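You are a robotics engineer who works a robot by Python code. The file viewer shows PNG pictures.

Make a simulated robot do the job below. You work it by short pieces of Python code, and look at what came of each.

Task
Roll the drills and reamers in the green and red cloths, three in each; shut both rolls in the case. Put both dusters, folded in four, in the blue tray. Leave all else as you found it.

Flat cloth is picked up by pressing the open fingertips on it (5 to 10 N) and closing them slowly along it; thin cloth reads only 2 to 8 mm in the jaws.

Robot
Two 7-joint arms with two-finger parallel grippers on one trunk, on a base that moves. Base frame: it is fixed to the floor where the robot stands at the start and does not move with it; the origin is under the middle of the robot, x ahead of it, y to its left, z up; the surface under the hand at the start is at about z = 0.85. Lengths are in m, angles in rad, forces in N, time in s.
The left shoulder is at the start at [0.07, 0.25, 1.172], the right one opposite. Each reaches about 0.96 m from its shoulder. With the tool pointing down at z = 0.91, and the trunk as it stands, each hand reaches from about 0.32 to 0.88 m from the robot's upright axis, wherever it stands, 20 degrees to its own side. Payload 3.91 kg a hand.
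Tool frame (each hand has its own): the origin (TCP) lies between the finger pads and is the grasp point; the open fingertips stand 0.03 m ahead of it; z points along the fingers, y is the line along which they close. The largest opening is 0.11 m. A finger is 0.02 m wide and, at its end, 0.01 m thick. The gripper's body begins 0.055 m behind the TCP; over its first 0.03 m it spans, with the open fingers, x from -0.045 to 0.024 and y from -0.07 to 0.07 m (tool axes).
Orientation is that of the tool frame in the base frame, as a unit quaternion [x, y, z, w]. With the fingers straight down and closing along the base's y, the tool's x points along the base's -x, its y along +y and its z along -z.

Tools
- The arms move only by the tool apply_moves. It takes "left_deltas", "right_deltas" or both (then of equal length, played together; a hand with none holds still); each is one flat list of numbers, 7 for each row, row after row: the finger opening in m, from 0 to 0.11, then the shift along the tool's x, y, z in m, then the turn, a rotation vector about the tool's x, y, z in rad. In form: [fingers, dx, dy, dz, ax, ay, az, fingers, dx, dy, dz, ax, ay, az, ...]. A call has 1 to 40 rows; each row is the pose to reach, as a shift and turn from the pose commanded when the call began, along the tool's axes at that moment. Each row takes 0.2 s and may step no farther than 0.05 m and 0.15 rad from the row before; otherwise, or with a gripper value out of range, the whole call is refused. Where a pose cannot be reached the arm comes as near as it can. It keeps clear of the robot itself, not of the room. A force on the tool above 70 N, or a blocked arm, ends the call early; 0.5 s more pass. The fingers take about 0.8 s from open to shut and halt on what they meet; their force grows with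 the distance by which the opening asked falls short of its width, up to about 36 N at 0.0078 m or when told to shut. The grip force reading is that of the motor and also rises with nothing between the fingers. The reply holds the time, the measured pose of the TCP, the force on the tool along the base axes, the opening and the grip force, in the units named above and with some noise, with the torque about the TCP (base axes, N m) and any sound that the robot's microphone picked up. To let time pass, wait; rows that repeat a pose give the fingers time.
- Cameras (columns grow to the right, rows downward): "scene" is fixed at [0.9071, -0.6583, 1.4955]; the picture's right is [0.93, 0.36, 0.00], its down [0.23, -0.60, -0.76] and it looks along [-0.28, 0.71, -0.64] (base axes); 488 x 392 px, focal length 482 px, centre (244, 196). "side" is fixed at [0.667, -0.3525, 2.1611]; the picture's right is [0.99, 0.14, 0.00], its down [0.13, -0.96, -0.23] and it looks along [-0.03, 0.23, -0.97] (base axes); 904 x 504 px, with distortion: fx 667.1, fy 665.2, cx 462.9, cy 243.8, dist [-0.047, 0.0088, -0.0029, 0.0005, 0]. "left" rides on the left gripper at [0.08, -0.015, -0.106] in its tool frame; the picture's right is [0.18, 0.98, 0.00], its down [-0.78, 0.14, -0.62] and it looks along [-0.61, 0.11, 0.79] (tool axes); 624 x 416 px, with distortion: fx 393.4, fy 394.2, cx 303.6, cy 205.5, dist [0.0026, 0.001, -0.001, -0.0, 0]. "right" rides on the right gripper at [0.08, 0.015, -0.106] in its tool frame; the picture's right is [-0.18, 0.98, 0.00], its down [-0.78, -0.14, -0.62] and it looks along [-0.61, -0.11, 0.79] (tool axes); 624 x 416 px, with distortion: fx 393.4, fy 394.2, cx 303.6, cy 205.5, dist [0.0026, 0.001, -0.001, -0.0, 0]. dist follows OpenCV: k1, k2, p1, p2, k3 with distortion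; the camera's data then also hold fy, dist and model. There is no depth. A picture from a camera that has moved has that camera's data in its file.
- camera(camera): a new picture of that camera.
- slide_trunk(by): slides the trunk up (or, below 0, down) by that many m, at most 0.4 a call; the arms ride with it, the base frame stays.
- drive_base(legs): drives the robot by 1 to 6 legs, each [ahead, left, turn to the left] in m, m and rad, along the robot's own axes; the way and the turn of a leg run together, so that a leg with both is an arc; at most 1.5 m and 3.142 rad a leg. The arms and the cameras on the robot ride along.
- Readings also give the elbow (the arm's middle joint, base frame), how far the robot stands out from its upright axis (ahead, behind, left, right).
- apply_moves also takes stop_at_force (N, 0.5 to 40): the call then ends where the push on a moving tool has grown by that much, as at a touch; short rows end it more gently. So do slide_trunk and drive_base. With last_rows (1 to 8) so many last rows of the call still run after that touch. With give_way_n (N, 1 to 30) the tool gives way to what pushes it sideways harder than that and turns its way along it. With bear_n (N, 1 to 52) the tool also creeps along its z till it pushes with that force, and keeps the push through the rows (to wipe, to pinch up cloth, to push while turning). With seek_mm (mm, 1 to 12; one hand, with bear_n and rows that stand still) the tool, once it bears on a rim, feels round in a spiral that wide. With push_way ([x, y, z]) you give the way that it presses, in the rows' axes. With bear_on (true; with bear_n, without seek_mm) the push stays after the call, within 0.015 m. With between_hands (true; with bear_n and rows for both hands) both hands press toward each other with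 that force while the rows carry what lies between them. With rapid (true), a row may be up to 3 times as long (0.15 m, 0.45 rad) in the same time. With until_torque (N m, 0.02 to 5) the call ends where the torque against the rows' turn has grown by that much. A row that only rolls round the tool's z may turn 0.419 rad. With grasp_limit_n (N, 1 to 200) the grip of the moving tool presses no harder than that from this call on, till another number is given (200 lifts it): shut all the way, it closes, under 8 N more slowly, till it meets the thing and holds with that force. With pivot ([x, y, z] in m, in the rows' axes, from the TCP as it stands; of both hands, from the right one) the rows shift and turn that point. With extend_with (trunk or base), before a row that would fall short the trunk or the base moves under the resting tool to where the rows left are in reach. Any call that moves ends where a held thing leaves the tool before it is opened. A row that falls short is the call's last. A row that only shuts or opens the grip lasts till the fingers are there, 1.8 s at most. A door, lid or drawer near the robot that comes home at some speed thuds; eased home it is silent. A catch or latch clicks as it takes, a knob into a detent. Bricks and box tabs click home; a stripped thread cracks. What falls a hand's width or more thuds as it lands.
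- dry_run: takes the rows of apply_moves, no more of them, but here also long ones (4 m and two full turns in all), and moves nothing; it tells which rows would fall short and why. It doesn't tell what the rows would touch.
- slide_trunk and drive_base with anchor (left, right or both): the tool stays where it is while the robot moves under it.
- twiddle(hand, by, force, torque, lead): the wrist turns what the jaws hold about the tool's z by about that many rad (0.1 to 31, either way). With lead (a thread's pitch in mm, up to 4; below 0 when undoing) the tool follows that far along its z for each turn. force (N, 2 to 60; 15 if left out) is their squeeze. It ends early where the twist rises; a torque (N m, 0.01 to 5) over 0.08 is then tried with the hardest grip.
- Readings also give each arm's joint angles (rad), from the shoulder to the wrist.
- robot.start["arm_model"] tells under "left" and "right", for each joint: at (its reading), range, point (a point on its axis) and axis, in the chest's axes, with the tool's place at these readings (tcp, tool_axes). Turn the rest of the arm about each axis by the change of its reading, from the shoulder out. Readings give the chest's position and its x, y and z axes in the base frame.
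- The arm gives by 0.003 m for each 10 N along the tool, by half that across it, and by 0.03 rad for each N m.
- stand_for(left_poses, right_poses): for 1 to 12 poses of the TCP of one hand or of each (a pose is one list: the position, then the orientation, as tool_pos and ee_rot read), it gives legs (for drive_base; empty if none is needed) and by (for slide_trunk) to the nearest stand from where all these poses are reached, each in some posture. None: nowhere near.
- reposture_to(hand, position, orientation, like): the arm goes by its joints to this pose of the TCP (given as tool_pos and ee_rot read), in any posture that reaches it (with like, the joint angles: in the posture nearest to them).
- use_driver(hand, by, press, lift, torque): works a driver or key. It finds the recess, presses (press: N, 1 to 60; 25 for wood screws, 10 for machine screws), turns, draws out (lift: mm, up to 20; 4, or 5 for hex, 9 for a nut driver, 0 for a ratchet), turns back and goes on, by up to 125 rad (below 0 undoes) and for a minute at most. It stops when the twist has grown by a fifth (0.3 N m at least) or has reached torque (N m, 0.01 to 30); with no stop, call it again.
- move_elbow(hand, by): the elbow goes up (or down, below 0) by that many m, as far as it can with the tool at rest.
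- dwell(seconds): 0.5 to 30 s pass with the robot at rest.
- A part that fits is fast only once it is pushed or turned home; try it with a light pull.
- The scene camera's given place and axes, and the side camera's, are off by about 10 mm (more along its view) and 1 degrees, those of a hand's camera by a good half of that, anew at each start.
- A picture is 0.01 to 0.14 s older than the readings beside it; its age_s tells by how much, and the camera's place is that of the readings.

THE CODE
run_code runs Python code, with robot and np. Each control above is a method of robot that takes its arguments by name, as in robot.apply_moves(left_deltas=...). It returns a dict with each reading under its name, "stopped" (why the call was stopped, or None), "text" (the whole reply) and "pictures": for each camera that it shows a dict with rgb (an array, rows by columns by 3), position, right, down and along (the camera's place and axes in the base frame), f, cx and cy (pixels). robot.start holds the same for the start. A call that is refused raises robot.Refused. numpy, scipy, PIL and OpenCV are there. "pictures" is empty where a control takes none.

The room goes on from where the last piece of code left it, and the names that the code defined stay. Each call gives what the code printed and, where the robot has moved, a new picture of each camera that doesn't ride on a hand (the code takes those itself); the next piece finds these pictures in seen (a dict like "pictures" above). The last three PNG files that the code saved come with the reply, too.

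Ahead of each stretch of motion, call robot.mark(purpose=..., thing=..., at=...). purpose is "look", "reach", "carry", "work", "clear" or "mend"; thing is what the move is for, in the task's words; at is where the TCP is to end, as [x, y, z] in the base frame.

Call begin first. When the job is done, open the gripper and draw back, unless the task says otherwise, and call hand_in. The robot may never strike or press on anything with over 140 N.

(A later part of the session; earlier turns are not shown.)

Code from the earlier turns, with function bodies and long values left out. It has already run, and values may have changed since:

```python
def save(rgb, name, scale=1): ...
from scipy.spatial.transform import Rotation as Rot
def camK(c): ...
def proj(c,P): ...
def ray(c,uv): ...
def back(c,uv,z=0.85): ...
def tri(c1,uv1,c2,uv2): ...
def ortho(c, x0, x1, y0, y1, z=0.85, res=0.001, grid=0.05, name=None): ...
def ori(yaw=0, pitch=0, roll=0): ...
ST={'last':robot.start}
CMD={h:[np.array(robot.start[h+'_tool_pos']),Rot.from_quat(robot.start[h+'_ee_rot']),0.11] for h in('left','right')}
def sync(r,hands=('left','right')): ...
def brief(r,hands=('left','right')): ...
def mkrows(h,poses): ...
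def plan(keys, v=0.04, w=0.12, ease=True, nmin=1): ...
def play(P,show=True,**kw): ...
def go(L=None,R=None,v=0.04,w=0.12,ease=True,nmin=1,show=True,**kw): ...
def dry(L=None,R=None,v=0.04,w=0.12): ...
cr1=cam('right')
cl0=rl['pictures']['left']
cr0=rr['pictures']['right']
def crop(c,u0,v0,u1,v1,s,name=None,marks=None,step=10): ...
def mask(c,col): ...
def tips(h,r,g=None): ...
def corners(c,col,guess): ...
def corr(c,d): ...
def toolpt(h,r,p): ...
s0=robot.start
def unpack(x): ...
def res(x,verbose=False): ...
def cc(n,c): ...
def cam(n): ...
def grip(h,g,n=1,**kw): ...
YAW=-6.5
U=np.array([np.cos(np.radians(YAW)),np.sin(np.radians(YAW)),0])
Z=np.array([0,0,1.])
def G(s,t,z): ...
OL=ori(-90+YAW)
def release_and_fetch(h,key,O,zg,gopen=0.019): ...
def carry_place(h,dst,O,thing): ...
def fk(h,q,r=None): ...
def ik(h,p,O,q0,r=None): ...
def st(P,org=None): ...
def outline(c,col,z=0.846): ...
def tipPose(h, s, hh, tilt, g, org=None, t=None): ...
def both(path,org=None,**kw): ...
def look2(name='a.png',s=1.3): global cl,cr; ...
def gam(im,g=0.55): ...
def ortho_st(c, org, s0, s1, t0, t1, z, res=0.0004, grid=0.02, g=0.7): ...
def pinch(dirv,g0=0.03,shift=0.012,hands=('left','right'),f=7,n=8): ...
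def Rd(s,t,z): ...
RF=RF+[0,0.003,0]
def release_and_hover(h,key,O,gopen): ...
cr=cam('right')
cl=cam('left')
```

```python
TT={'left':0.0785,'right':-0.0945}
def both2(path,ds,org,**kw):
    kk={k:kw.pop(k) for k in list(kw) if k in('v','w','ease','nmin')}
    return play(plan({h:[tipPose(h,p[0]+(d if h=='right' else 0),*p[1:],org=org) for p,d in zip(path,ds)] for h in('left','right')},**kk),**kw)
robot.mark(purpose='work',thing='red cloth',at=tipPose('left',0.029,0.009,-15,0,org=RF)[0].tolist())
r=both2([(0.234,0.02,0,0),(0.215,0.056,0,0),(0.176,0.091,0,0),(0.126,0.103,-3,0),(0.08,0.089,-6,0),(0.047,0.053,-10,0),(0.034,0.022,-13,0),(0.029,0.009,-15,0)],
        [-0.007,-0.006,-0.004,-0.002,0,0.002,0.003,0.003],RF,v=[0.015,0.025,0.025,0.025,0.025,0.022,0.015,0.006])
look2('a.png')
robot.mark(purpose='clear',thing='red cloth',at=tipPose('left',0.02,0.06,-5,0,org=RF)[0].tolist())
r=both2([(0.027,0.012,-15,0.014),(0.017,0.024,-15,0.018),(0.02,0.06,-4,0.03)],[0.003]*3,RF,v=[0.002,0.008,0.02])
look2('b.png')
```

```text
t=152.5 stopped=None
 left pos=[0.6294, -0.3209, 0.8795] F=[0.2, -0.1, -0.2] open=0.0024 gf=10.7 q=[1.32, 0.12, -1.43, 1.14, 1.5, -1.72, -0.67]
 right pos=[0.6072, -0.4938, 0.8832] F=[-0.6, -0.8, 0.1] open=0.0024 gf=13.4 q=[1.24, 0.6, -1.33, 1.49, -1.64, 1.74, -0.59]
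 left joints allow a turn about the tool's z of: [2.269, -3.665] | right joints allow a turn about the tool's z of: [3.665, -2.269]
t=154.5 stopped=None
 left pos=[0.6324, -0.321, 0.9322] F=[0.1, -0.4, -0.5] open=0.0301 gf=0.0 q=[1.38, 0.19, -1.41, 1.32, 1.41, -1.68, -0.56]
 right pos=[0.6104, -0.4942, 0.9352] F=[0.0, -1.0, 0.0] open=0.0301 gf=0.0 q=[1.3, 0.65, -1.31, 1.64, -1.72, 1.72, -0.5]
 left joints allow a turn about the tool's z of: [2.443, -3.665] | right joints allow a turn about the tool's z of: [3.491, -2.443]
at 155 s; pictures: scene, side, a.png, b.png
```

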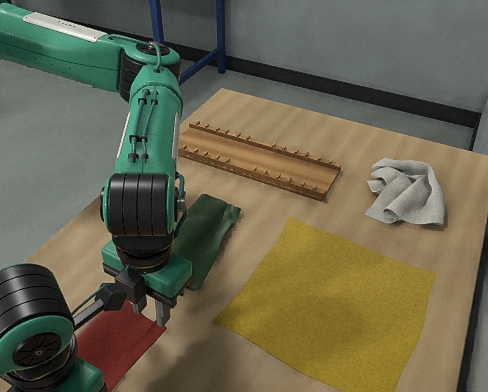

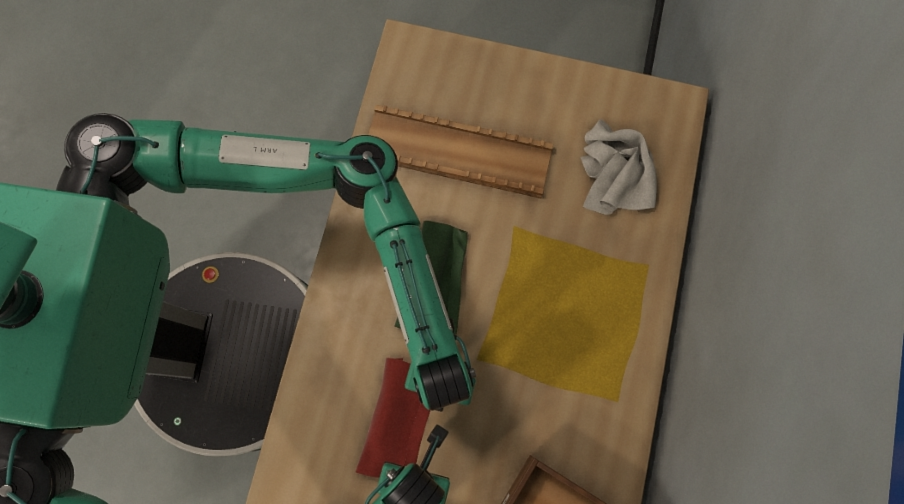

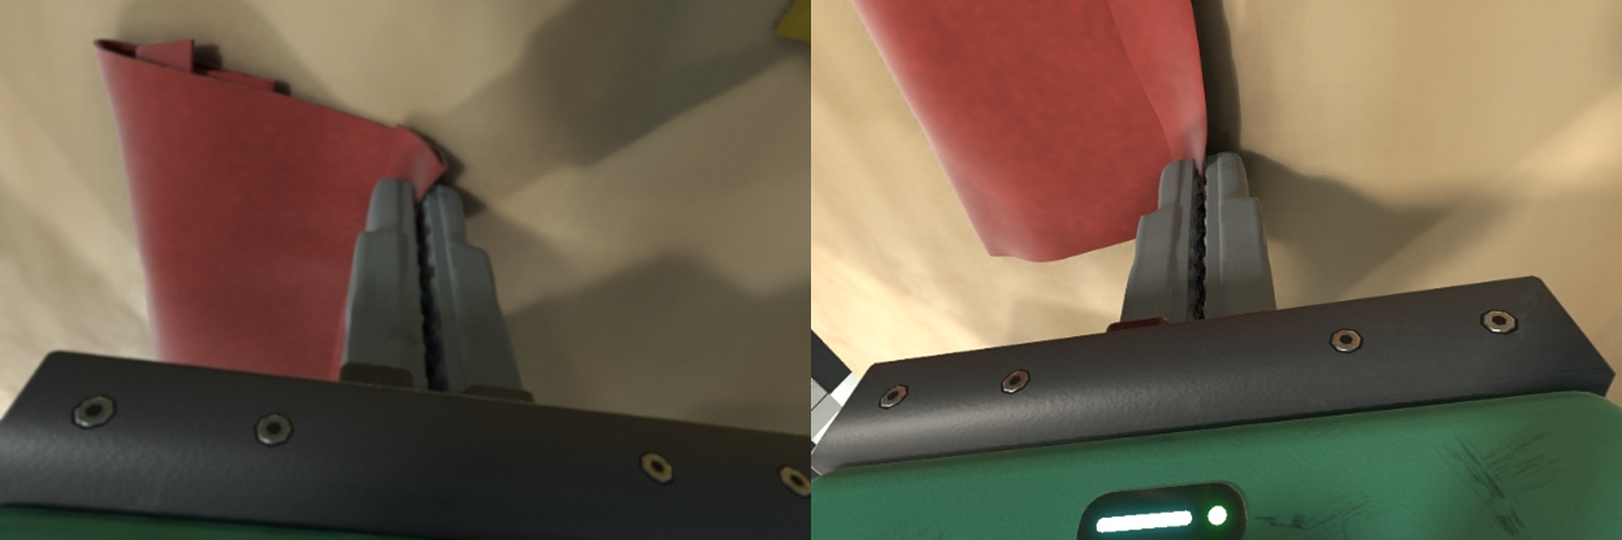

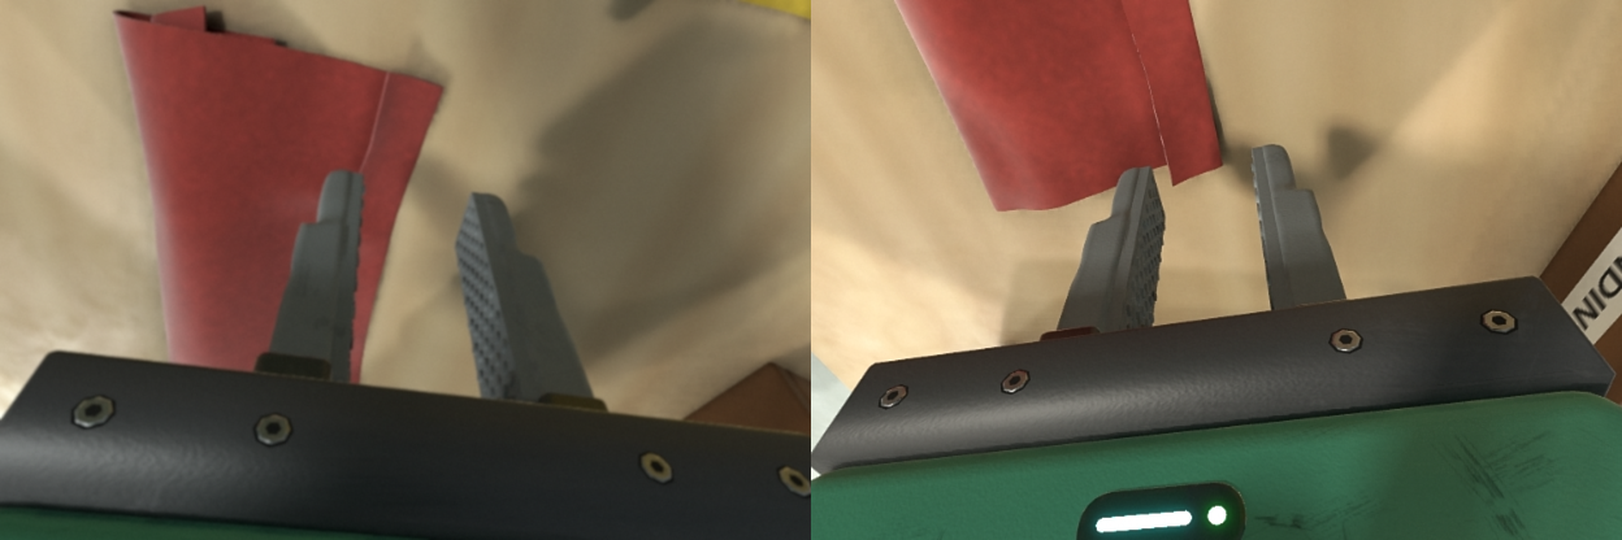

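```python
save(np.hstack([ortho_st(cl,RF,-0.02,0.16,-0.14,0.14,0.855,g=0.8),ortho_st(cr,RF,-0.02,0.16,-0.14,0.14,0.858,g=0.9)]),'c.png')
OLp=ori(-90+YAW,25)
robot.mark(purpose='reach',thing='red roll',at=Rd(0.10,-0.008,0.88).tolist())
r=go(L=[(Rd(0.06,0.14,0.935),ori(-90+YAW,10),0.06),(Rd(0.10,0.19,0.925),OLp,0.085)],
     R=[(Rd(0.07,-0.04,0.935),OL,0.06),(Rd(0.10,-0.008,0.912),OL,0.08)],v=[0.035,0.025])
look2('a.png')
save(ortho_st(cr,RF,0.0,0.18,-0.14,0.06,0.858,res=0.0003),'b.png')
```

```text
t=156.7 stopped=None
 left pos=[0.5637, -0.2014, 0.9203] F=[0.7, 0.0, -0.6] open=0.0851 gf=0.1 q=[1.16, 0.69, -1.23, 1.81, 1.54, -1.35, -0.65]
 right pos=[0.5417, -0.3981, 0.9084] F=[-0.1, -0.9, 0.3] open=0.0801 gf=0.1 q=[1.25, 0.54, -1.36, 1.84, -1.83, 1.68, -0.2]
 left joints allow a turn about the tool's z of: [2.269, -3.665] | right joints allow a turn about the tool's z of: [3.316, -2.793]
at 157 s; pictures: scene, side, c.png, a.png, b.png
```

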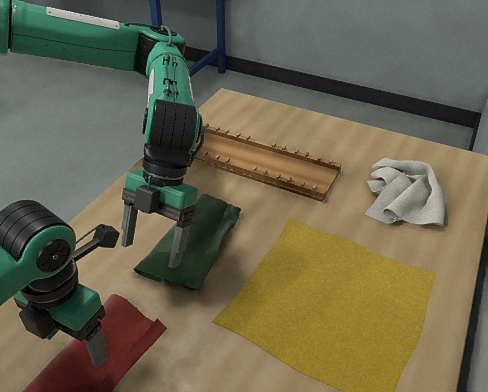

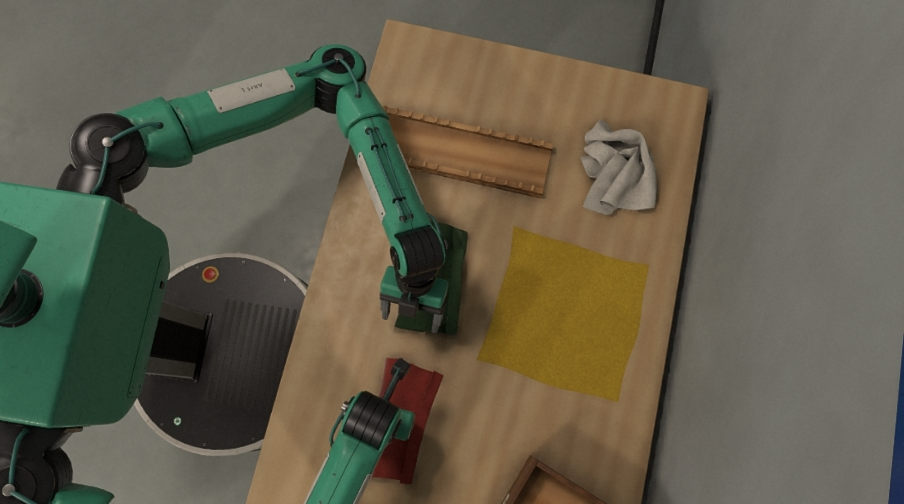

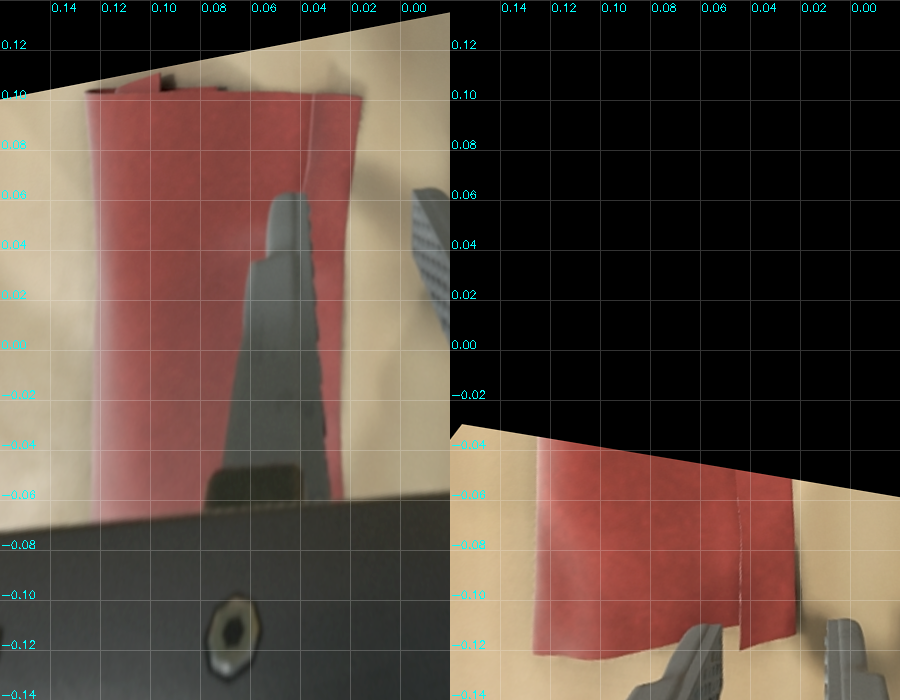

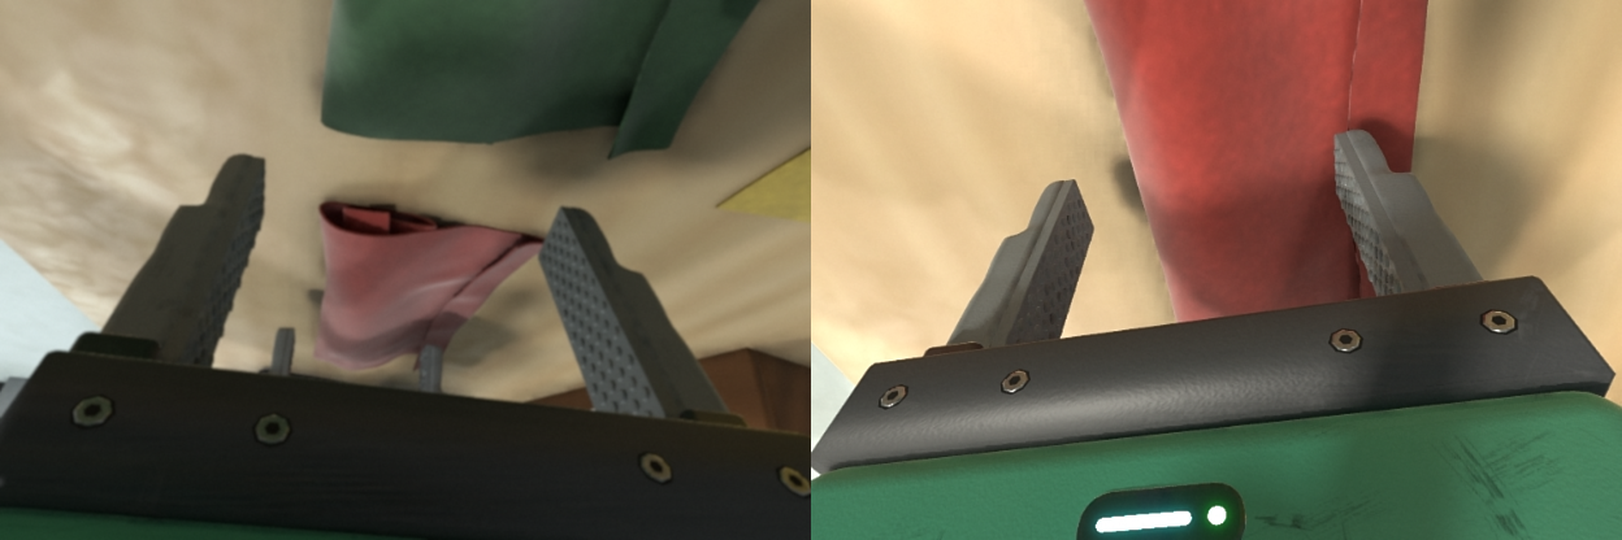

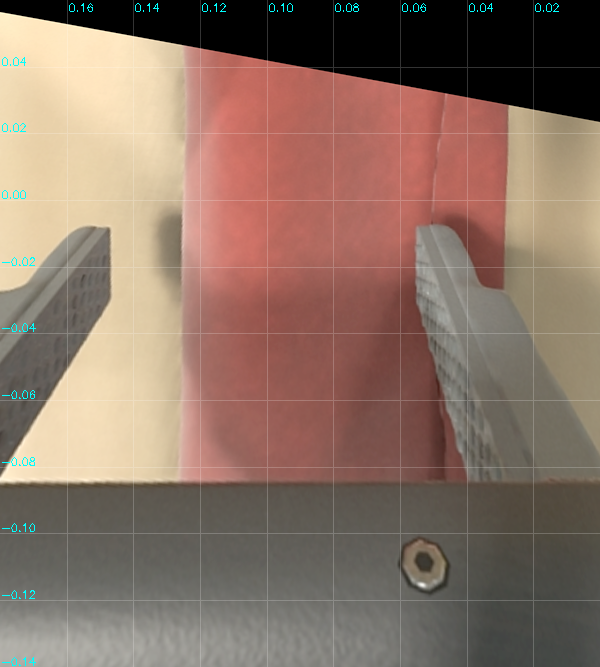

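```python
p0=Rd(0.0995,-0.008,0.8805)
r=go(R=[(Rd(0.0995,-0.008,0.895),OL,0.072),(p0,OL,0.072)],v=[0.012,0.008])
p0=CMD['right'][0].copy()
r=play({'right':[(p0,OL,g) for g in (0.064,0.057,0.051,0.046,0.041,0.035,0.03,0.0,0.0)]},grasp_limit_n=200)
ims=[]
def snap(): 
    global cl,cr
    cl=cam('left'); cr=cam('right'); ims.append(np.vstack([np.asarray(cl['rgb'])[120:320,180:440],np.asarray(cr['rgb'])[20:220,180:440]]))
snap()
robot.mark(purpose='work',thing='red roll',at=(p0+[0,0,0.02]).tolist())
for dz in (0.004,0.008,0.012):
    z0=CMD['right'][0].copy(); z1=p0+[0,0,dz]
    r=play({'right':[(z0+(z1-z0)*i/3,OL,0.0) for i in (1,2,3)]},show=False)
    print(dz,r['right_tool_pos'],r['right_wrist_force'],r['right_opening'],r['right_grasp_force'],r['stopped']); snap()
    if r['stopped'] or r['right_opening']<0.025: break
save(np.hstack(ims),'a.png',1.7)
```

```text
t=157.9 stopped=None
 right pos=[0.5421, -0.3983, 0.8789] F=[-1.3, -1.1, 5.1] open=0.0719 gf=0.0 q=[1.21, 0.54, -1.39, 1.82, -1.88, 1.64, -0.21]
 right joints allow a turn about the tool's z of: [3.316, -2.793]
t=161.4 stopped=None
 right pos=[0.5428, -0.3979, 0.8787] F=[-0.7, -1.5, 4.9] open=0.0288 gf=35.7 q=[1.21, 0.54, -1.39, 1.82, -1.88, 1.64, -0.21]
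 right joints allow a turn about the tool's z of: [3.316, -2.793]
0.004 [0.5426, -0.3982, 0.8791] [0.2, -0.5, -2.2] 0.0286 35.1 None
0.008 [0.5424, -0.3981, 0.8842] [-0.6, -0.7, -3.1] 0.0279 35.6 None
0.012 [0.5424, -0.3985, 0.8873] [-0.3, -0.9, -4.8] 0.0275 34.4 None
at 165 s; pictures: scene, side, a.png
```

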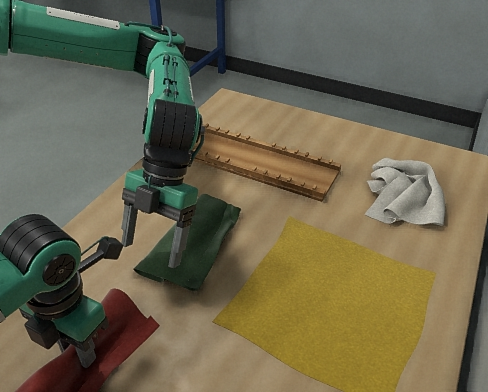

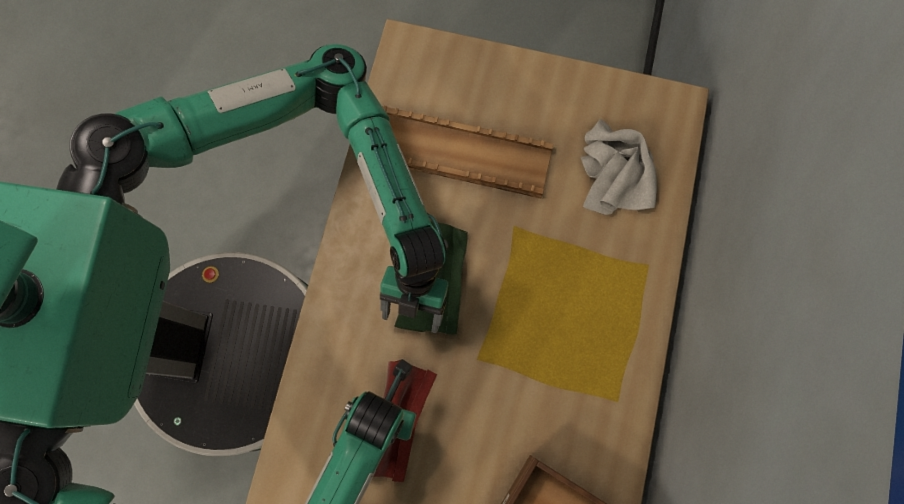

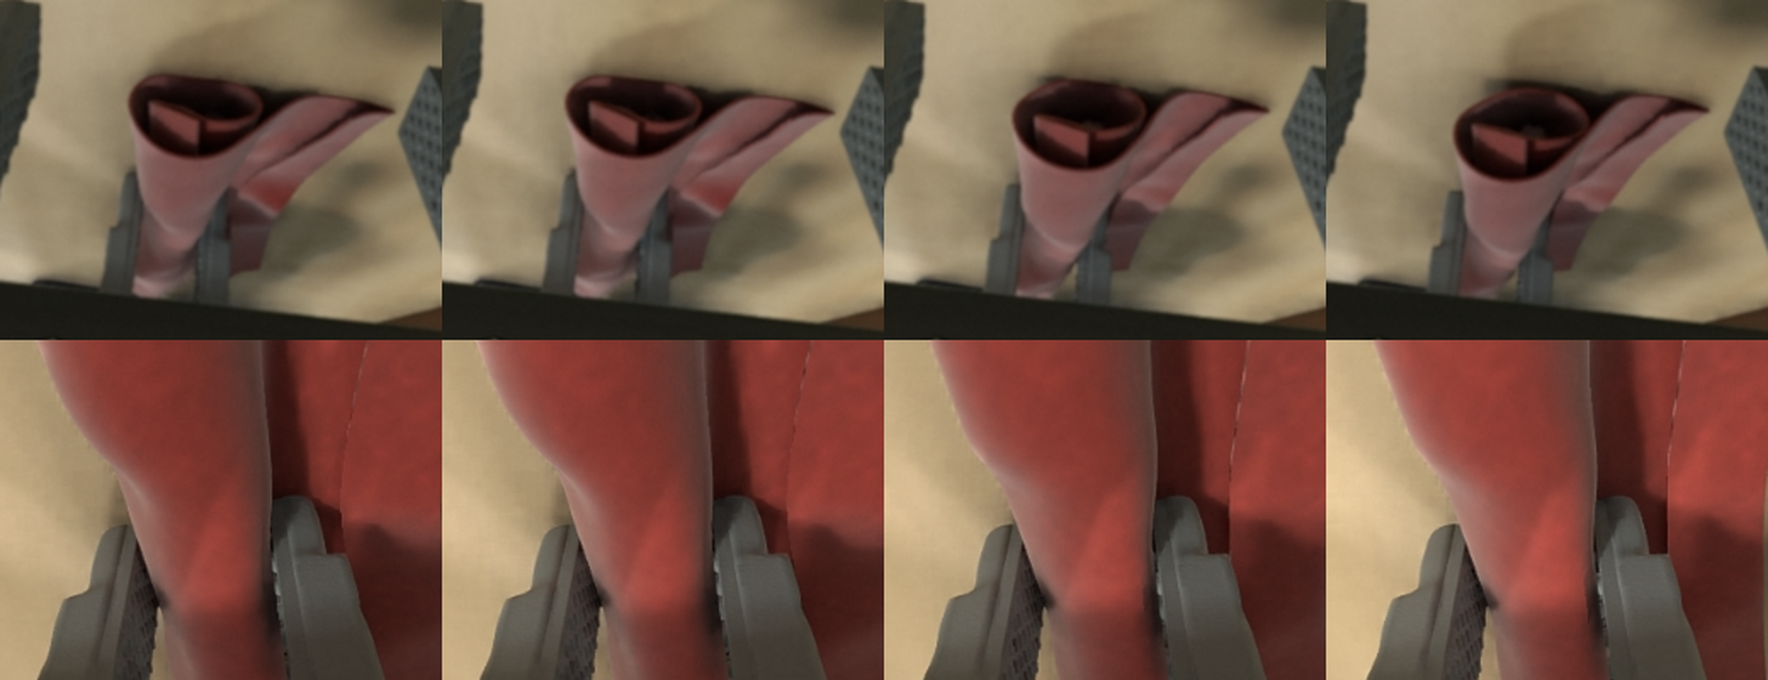

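```python
c1=cc('right',cr1); sd=cc('side',seen['side'])
A=back(c1,[(604.7,43.7),(385.7,177.3)],0.845); print(A)
for z in (0.90,0.905,0.91,0.915,0.92): print(z,back(c1,[(394.3,216.3)],z).round(4),back(sd,[(531,456.5)],z).round(4))
crop(c1,370,30,624,260,5,'a.png'); crop(sd,490,440,630,504,8,'b.png')
save(cl['rgb'],'c.png',1.5)
```

```text
[[ 0.82326137 -0.42940465  0.845     ]
 [ 0.69877089 -0.70121971  0.845     ]]
0.9 [[ 0.7153 -0.7232  0.9   ]] [[ 0.8148 -0.4311  0.9   ]]
0.905 [[ 0.7108 -0.7173  0.905 ]] [[ 0.8142 -0.4308  0.905 ]]
0.91 [[ 0.7063 -0.7115  0.91  ]] [[ 0.8137 -0.4304  0.91  ]]
0.915 [[ 0.7018 -0.7056  0.915 ]] [[ 0.8131 -0.4301  0.915 ]]
0.92 [[ 0.6973 -0.6997  0.92  ]] [[ 0.8125 -0.4298  0.92  ]]
at 165 s; pictures: a.png, b.png, c.png
```

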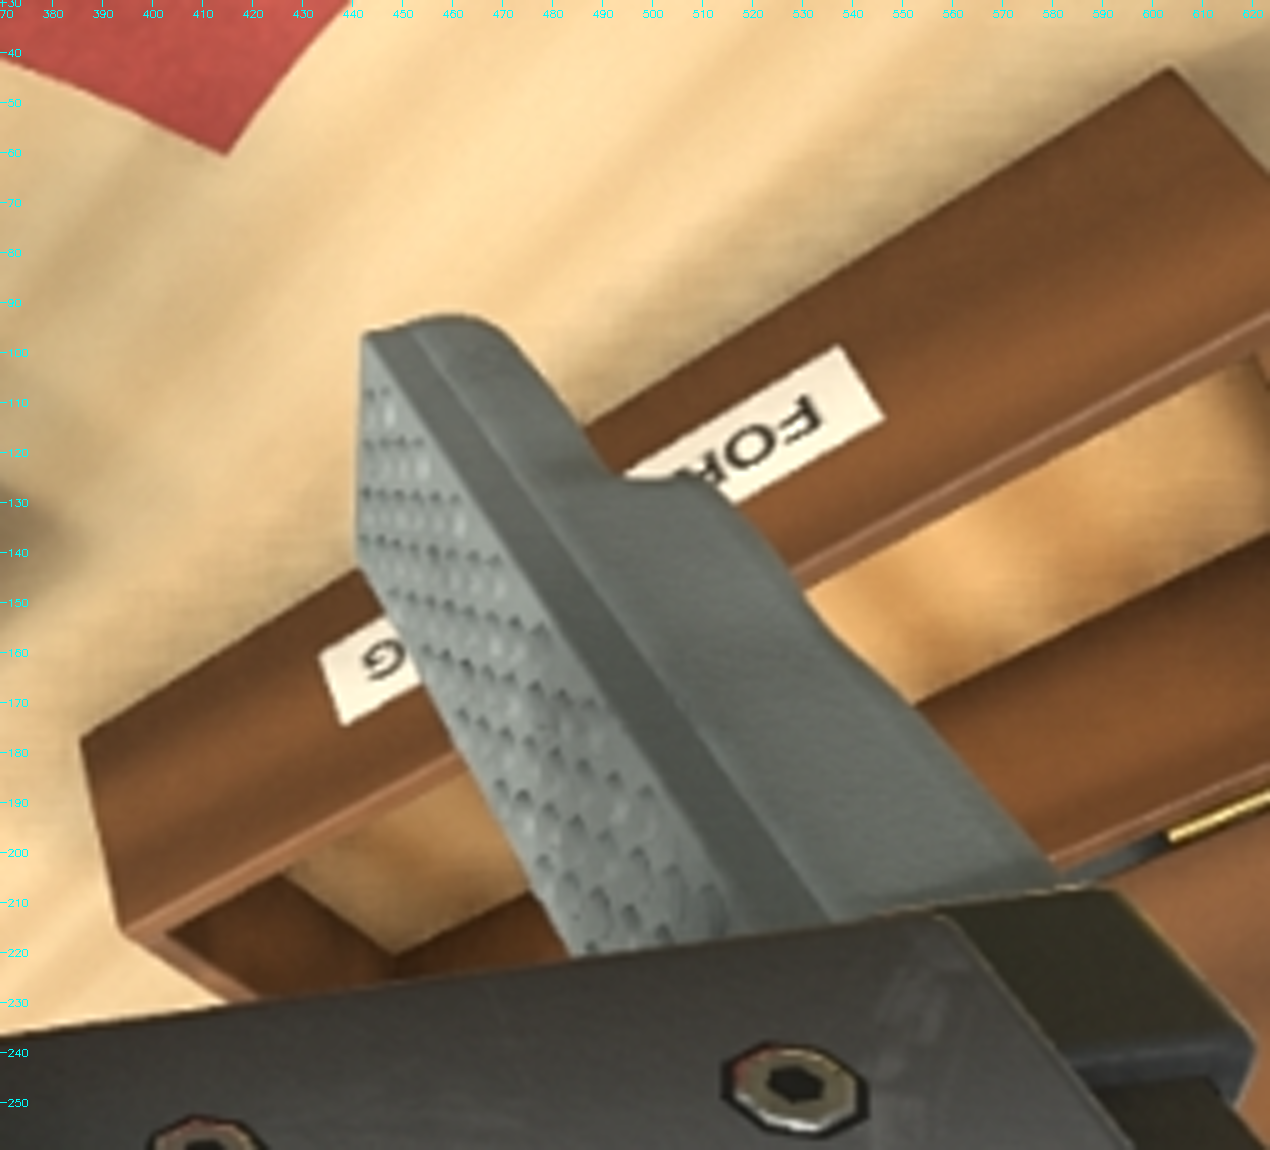

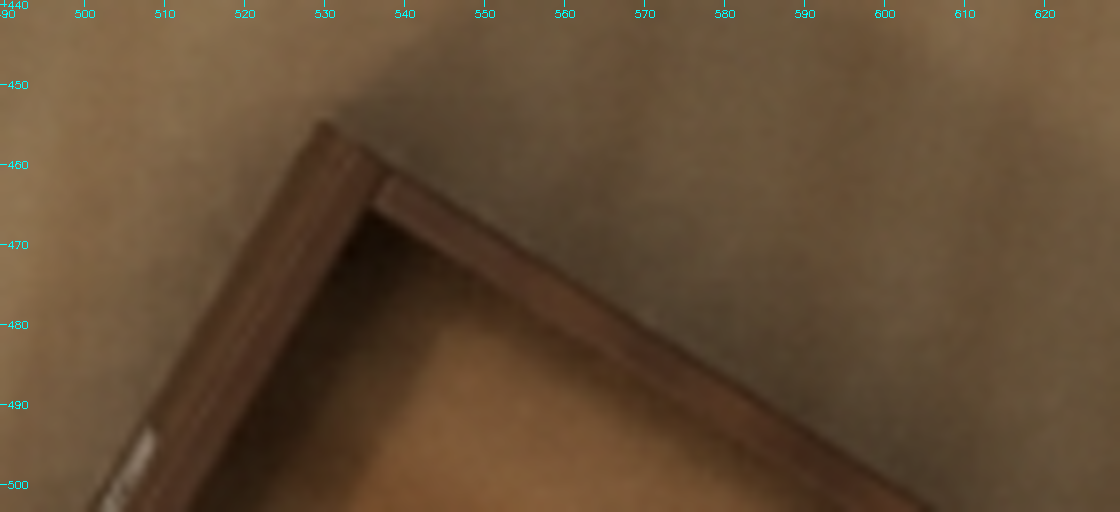

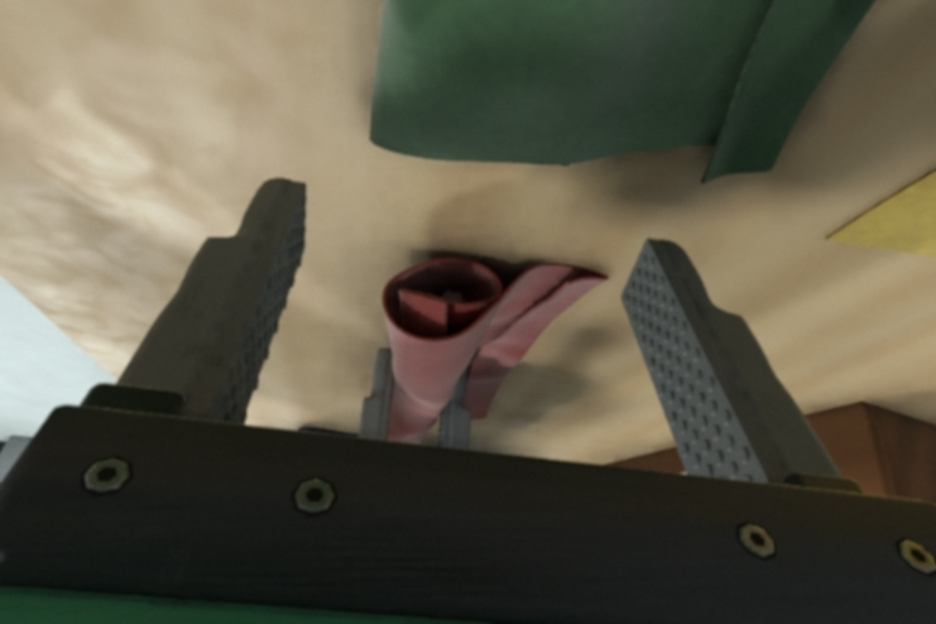

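```python
HIST=[]
_cam=cam
def cam(n):
    c=_cam(n); HIST.append((n,ST['last']['time'],c)); return c
CA=np.array([0.8215,-0.4285,0]); CY=-24.6
EW=np.array([np.cos(np.radians(CY)),np.sin(np.radians(CY)),0]); EL=np.array([EW[1],-EW[0],0])
def lw(P): P=np.atleast_2d(P); return np.c_[(P-CA)@EL,(P-CA)@EW].round(4)
def Cs(l,w,z): return CA+l*EL+w*EW+z*Z
print('bottom',lw(A),lw(back(sd,[(530,454.5)],0.845)))
print('side top edge',lw(back(sd,[(535,465),(538,461),(605,502.5),(597,502.5),(514,502)],0.918)))
print('top',lw(back(c1,[(394.3,216.3),(403,216),(579,202),(624,182),(604,197),(624,96)],0.918)))
for z in (0.849,0.853,0.857): print('floor',z,lw(back(c1,[(449,220),(553,170),(623,136),(620,100)],z)))
OC=ori(-90+CY)
def casePose(w,hh,tilt,g,l=0.15,O0=None,zf=0.857):
    O=Rot.from_rotvec(EL*np.radians(tilt))*(OC if O0 is None else O0)
    return (Cs(l,w,zf+hh)-O.apply([0,0,0.03]),O,g)
print(casePose(0.11,0,20,0)[1].apply([0,0,1]))
p,O,_=CMD['right']
for tl in (10,20):
    dry(R=[(p+[0,0,0.15],O,0),casePose(0.04,0.15,0,0),casePose(0.04,0.07,5,0),casePose(0.11,0.003,tl,0)])
print(robot.stand_for(right_poses=[list(k[0])+list(k[1].as_quat()) for k in (casePose(0.04,0.15,0,0),casePose(0.11,0.003,15,0))])['text'])
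```

```text
bottom [[1.000e-04 2.000e-03]
 [2.991e-01 1.900e-03]] [[ 0.0037 -0.0012]]
side top edge [[0.0137 0.0063]
 [0.0049 0.0073]
 [0.003  0.1448]
 [0.0105 0.1327]
 [0.0877 0.0076]]
top [[0.2997 0.0026]
 [0.2909 0.0115]
 [0.1062 0.1728]
 [0.051  0.1707]
 [0.0785 0.1872]
 [0.0163 0.0065]]
floor 0.849 [[0.2893 0.1766]
 [0.1144 0.1774]
 [0.0215 0.1771]
 [0.0086 0.1009]]
floor 0.853 [[0.2871 0.1705]
 [0.114  0.1713]
 [0.0221 0.171 ]
 [0.0093 0.0956]]
floor 0.857 [[0.2849 0.1644]
 [0.1136 0.1652]
 [0.0226 0.1649]
 [0.01   0.0903]]
[ 0.31097706 -0.14237642 -0.93969262]
23 rows: every row is in reach
23 rows: every row is in reach
legs: [[0.15, 0.0, 0.0]]
by: 0.0
at 165 s; pictures: scene, side
```

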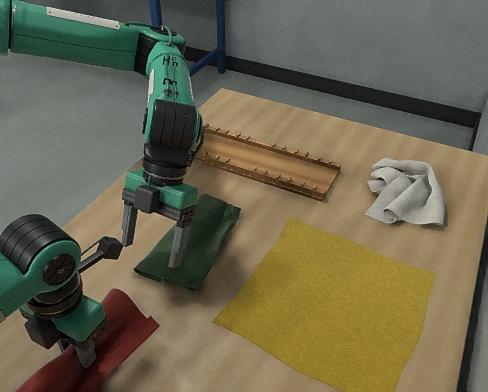

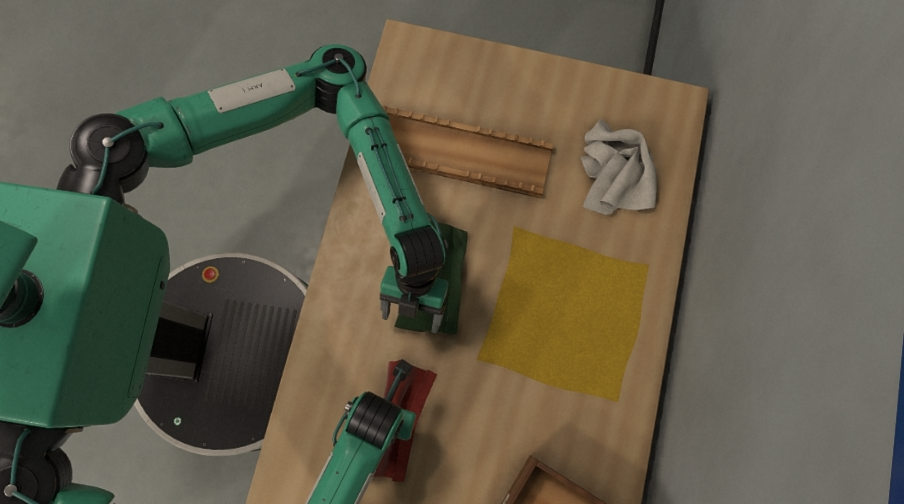

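```python
robot.mark(purpose='carry',thing='red roll',at=casePose(0.135,0.003,15,0)[0].tolist())
ims=[]
r=go(R=[(p0+[0,0,0.028],OL,0.0)],v=0.003,ease=False); snap()
if not r['stopped'] and r['right_opening']>0.02:
    r=go(R=[(p0+[0.01,-0.005,0.075],OL,0.0)],v=0.008); snap()
save(np.hstack([cl['rgb'],cr['rgb']]),'b.png',1.3)
save(np.hstack(ims),'a.png',1.7)
```

```text
t=166.8 stopped=None
 right pos=[0.5421, -0.3982, 0.9027] F=[-0.2, -0.9, -6.0] open=0.0191 gf=36.7 q=[1.24, 0.54, -1.36, 1.84, -1.83, 1.67, -0.2]
 right joints allow a turn about the tool's z of: [3.316, -2.793]
at 167 s; pictures: scene, side, b.png, a.png
```

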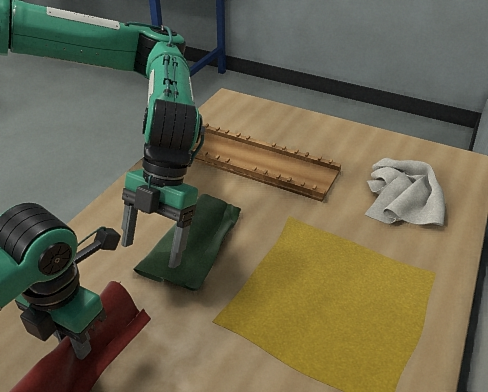

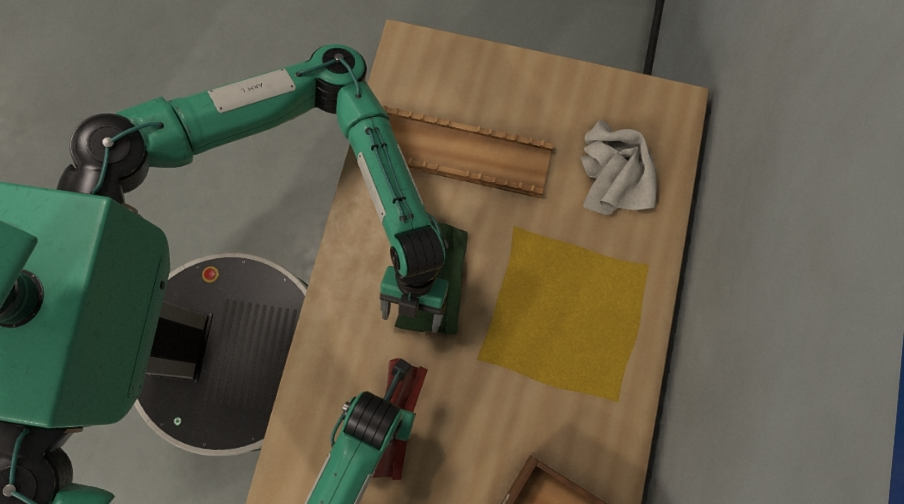

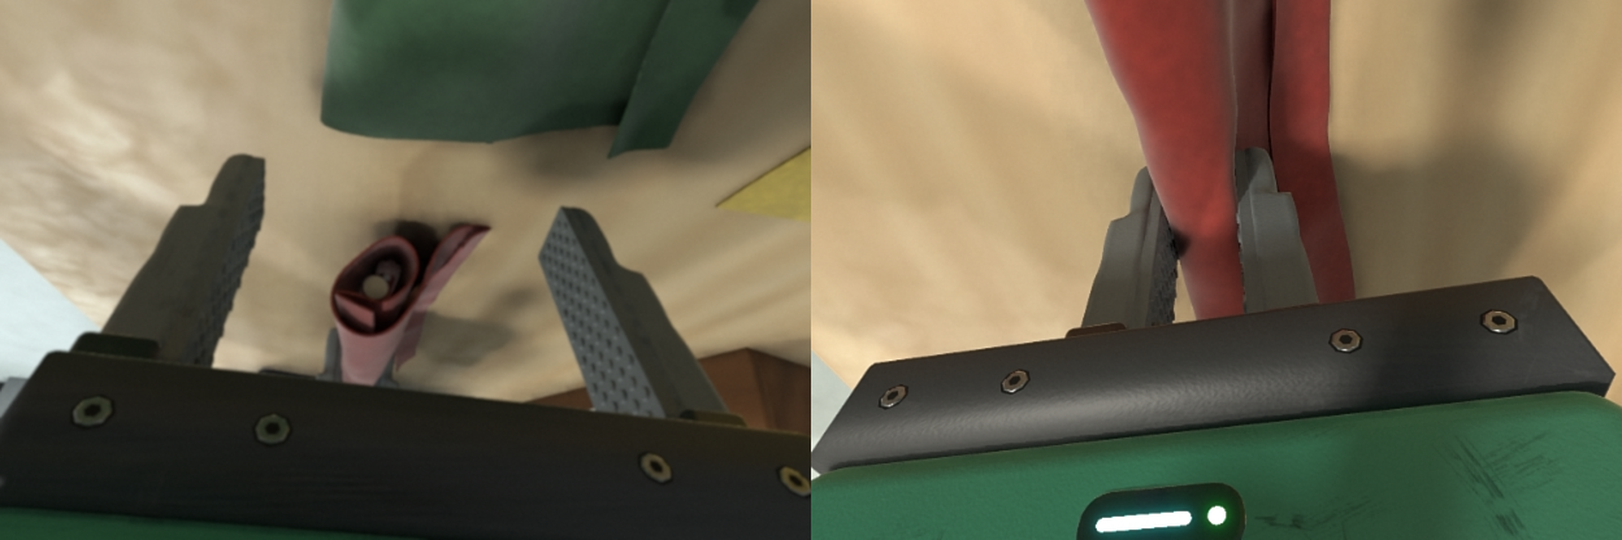

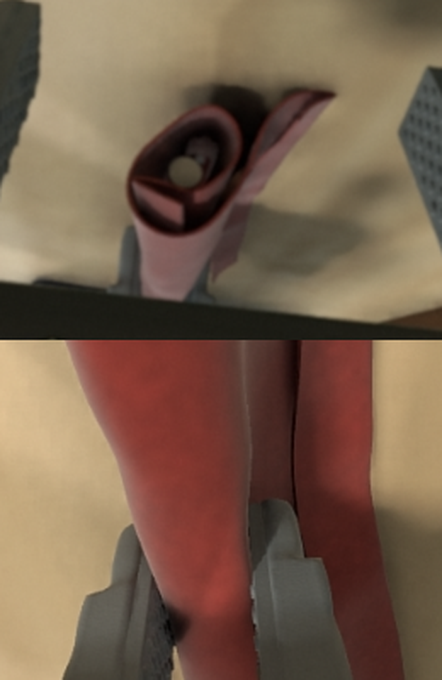

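```python
ims=[]
r=go(R=[(p0+[0.015,-0.01,0.085],OL,0.0)],v=0.016); snap()
save(np.hstack([cl['rgb'],cr['rgb']]),'b.png',1.3)
if not r['stopped'] and r['right_opening']>0.016:
    r=go(R=[(p0+[0.09,-0.065,0.145],ori(-103),0.0),casePose(-0.01,0.145,0,0),casePose(0.06,0.115,3,0)],v=0.03)
    look2('a.png')
```

```text
t=169.2 stopped=None
 right pos=[0.5571, -0.4086, 0.961] F=[-0.1, -1.1, -5.7] open=0.0191 gf=36.2 q=[1.32, 0.55, -1.31, 1.82, -1.74, 1.75, -0.23]
 right joints allow a turn about the tool's z of: [3.316, -2.793]
t=173.9 stopped=None
 right pos=[0.8135, -0.5898, 0.9975] F=[0.0, -0.7, -5.5] open=0.0191 gf=35.9 q=[1.53, 0.4, -1.38, 0.76, -1.77, 1.62, -0.8]
 right joints allow a turn about the tool's z of: [3.84, -2.094]
at 174 s; pictures: scene, side, b.png, a.png
```

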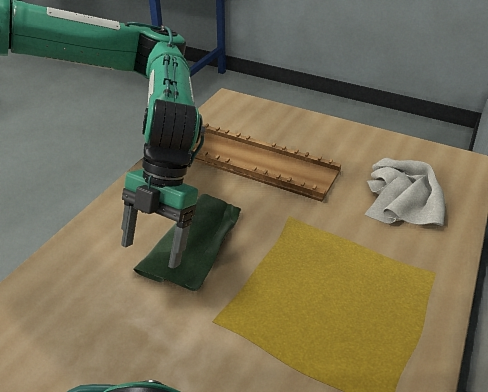

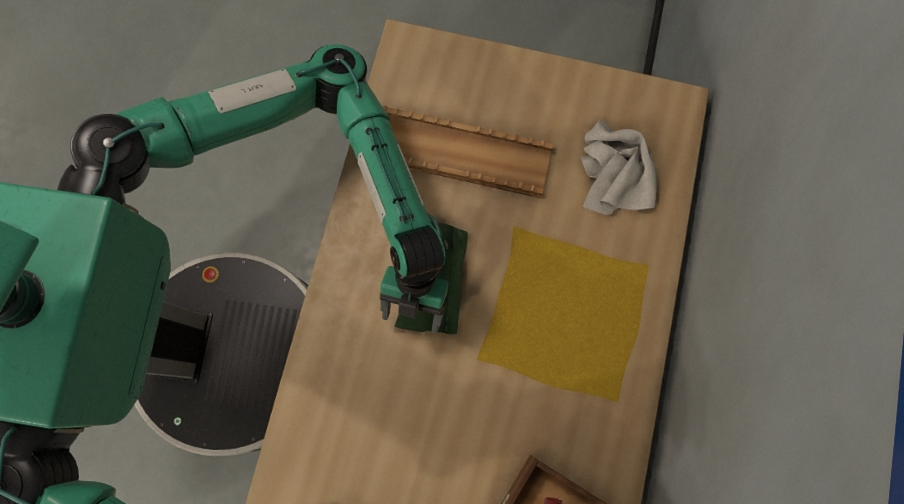

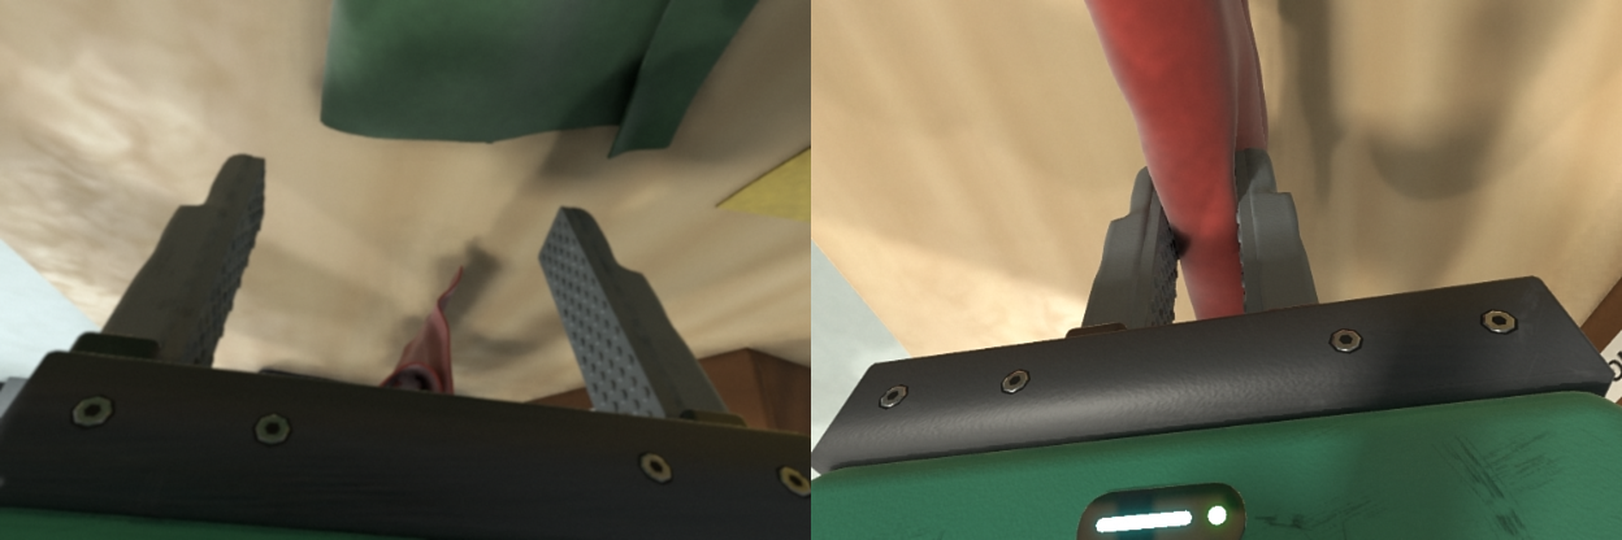

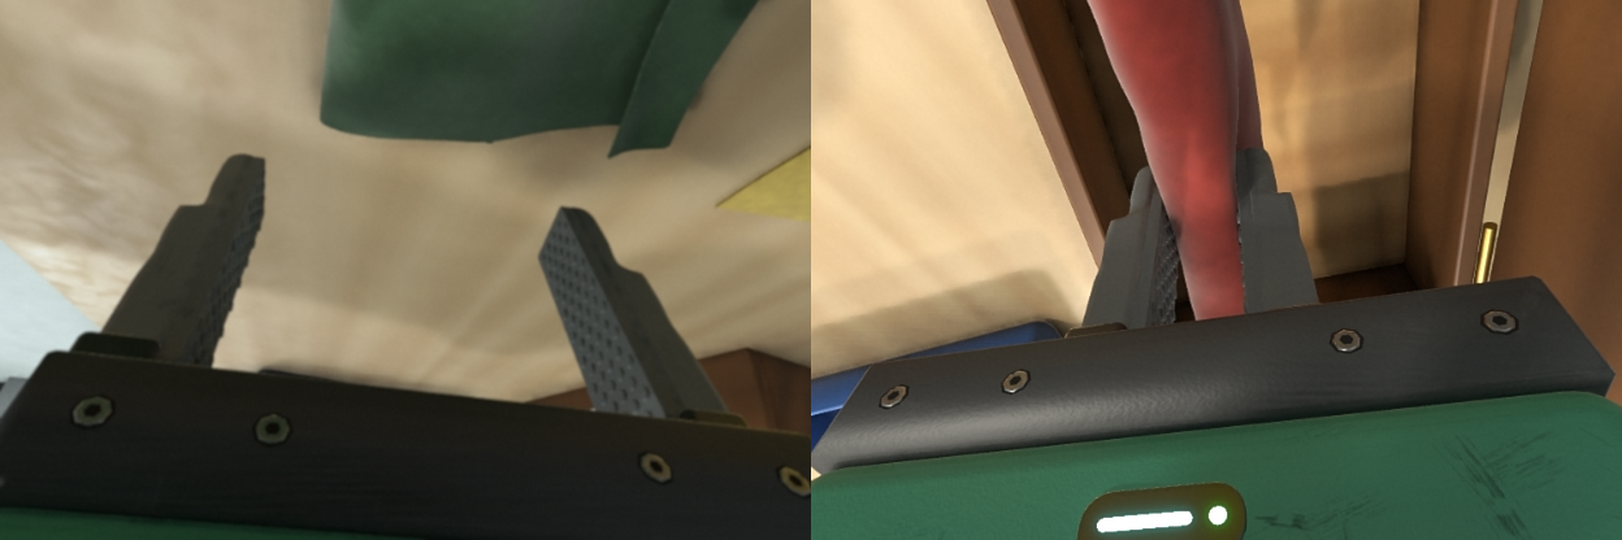

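```python
def px(*pts,off=0,s=1.3): return [((u-off)/s,v/s) for u,v in pts]
print('floor',lw(back(cr,px((1405,262),(1416,50),(1310,278),off=811),0.856)))
print('rim',lw(back(cr,px((1487,0),(1457,285),(1515,0),(1010,0),(988,0),(1098,255),off=811),0.921)))
def fakecam(h,pos,O):
    c=dict(cl0 if h=='left' else cr0); R0_=Rot.from_quat(s0[h+'_ee_rot']); p0_=np.array(s0[h+'_tool_pos']); D=O*R0_.inv()
    c['position']=np.array(pos)+D.apply(c['position']-p0_)
    for k in('right','down','along'): c[k]=D.apply(np.array(c[k]))
    return cc(h,c)
fc=fakecam('left',[0.5187,-0.301,0.8939],tipPose('left',0.111,0.029,45,0,org=RF)[1])
def onl(c,uv,l):
    p,v=ray(c,uv); t=(l-(p-CA)@EL)/(v@EL); P=p+v*t[:,None]; return np.c_[lw(P),P[:,2].round(4)]
print(onl(fc,px((611,196),(722,236),(728,235),(810,274),(690,250)),0.0))
```

```text
floor [[0.2917 0.1712]
 [0.1598 0.169 ]
 [0.2913 0.1102]]
rim [[0.1255 0.1666]
 [0.2563 0.1718]
 [0.1274 0.1763]
 [0.0949 0.0084]
 [0.0936 0.0014]
 [0.2002 0.0047]]
[[ 0.     -0.0292  0.8519]
 [ 0.      0.114   0.9199]
 [-0.      0.1608  0.921 ]
 [ 0.      0.1859  0.9951]
 [-0.     -0.0939  0.9222]]
at 174 s; pictures: none, as the robot has not moved
```

```python
r=go(R=[casePose(0.064,0.074,4,0),casePose(0.10,0.05,12,0),casePose(0.138,0.028,20,0)],v=[0.018,0.014,0.012])
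look2('a.png')
if not r['stopped']:
    r=go(R=[casePose(0.142,0.0,20,0)],v=0.004,ease=False,stop_at_force=3)
    cr=cam('right'); save(cr['rgb'],'b.png',1.5)
    tip=np.array(r['right_tool_pos'])+Rot.from_quat(r['right_ee_rot']).apply([0,0,0.03]); print(lw(tip),tip[2]-0.857)
```

```text
t=176.9 stopped=None
 right pos=[0.876, -0.6187, 0.9085] F=[-0.2, -0.6, -5.4] open=0.0191 gf=36.1 q=[1.43, 0.34, -1.45, 0.6, -1.94, 1.23, -0.83]
 right joints allow a turn about the tool's z of: [3.84, -2.094]
t=178.6 stopped=stopped in row 4 (right hand): the force on the tool changed by as much as was asked; the commanded pose now lies on the row's line, as far along as the tool got
 right pos=[0.8765, -0.6199, 0.9021] F=[0.2, -0.3, -3.1] open=0.0191 gf=35.8 q=[1.42, 0.33, -1.45, 0.58, -1.94, 1.22, -0.84]
 right joints allow a turn about the tool's z of: [3.84, -2.094] | stopped in row 4 (right hand): the force on the tool changed by as much as was asked; the commanded pose now lies on the row's line, as far along as the tool got
[[0.1513 0.1399]] 0.01687606509698336
at 179 s; pictures: scene, side, a.png, b.png
```

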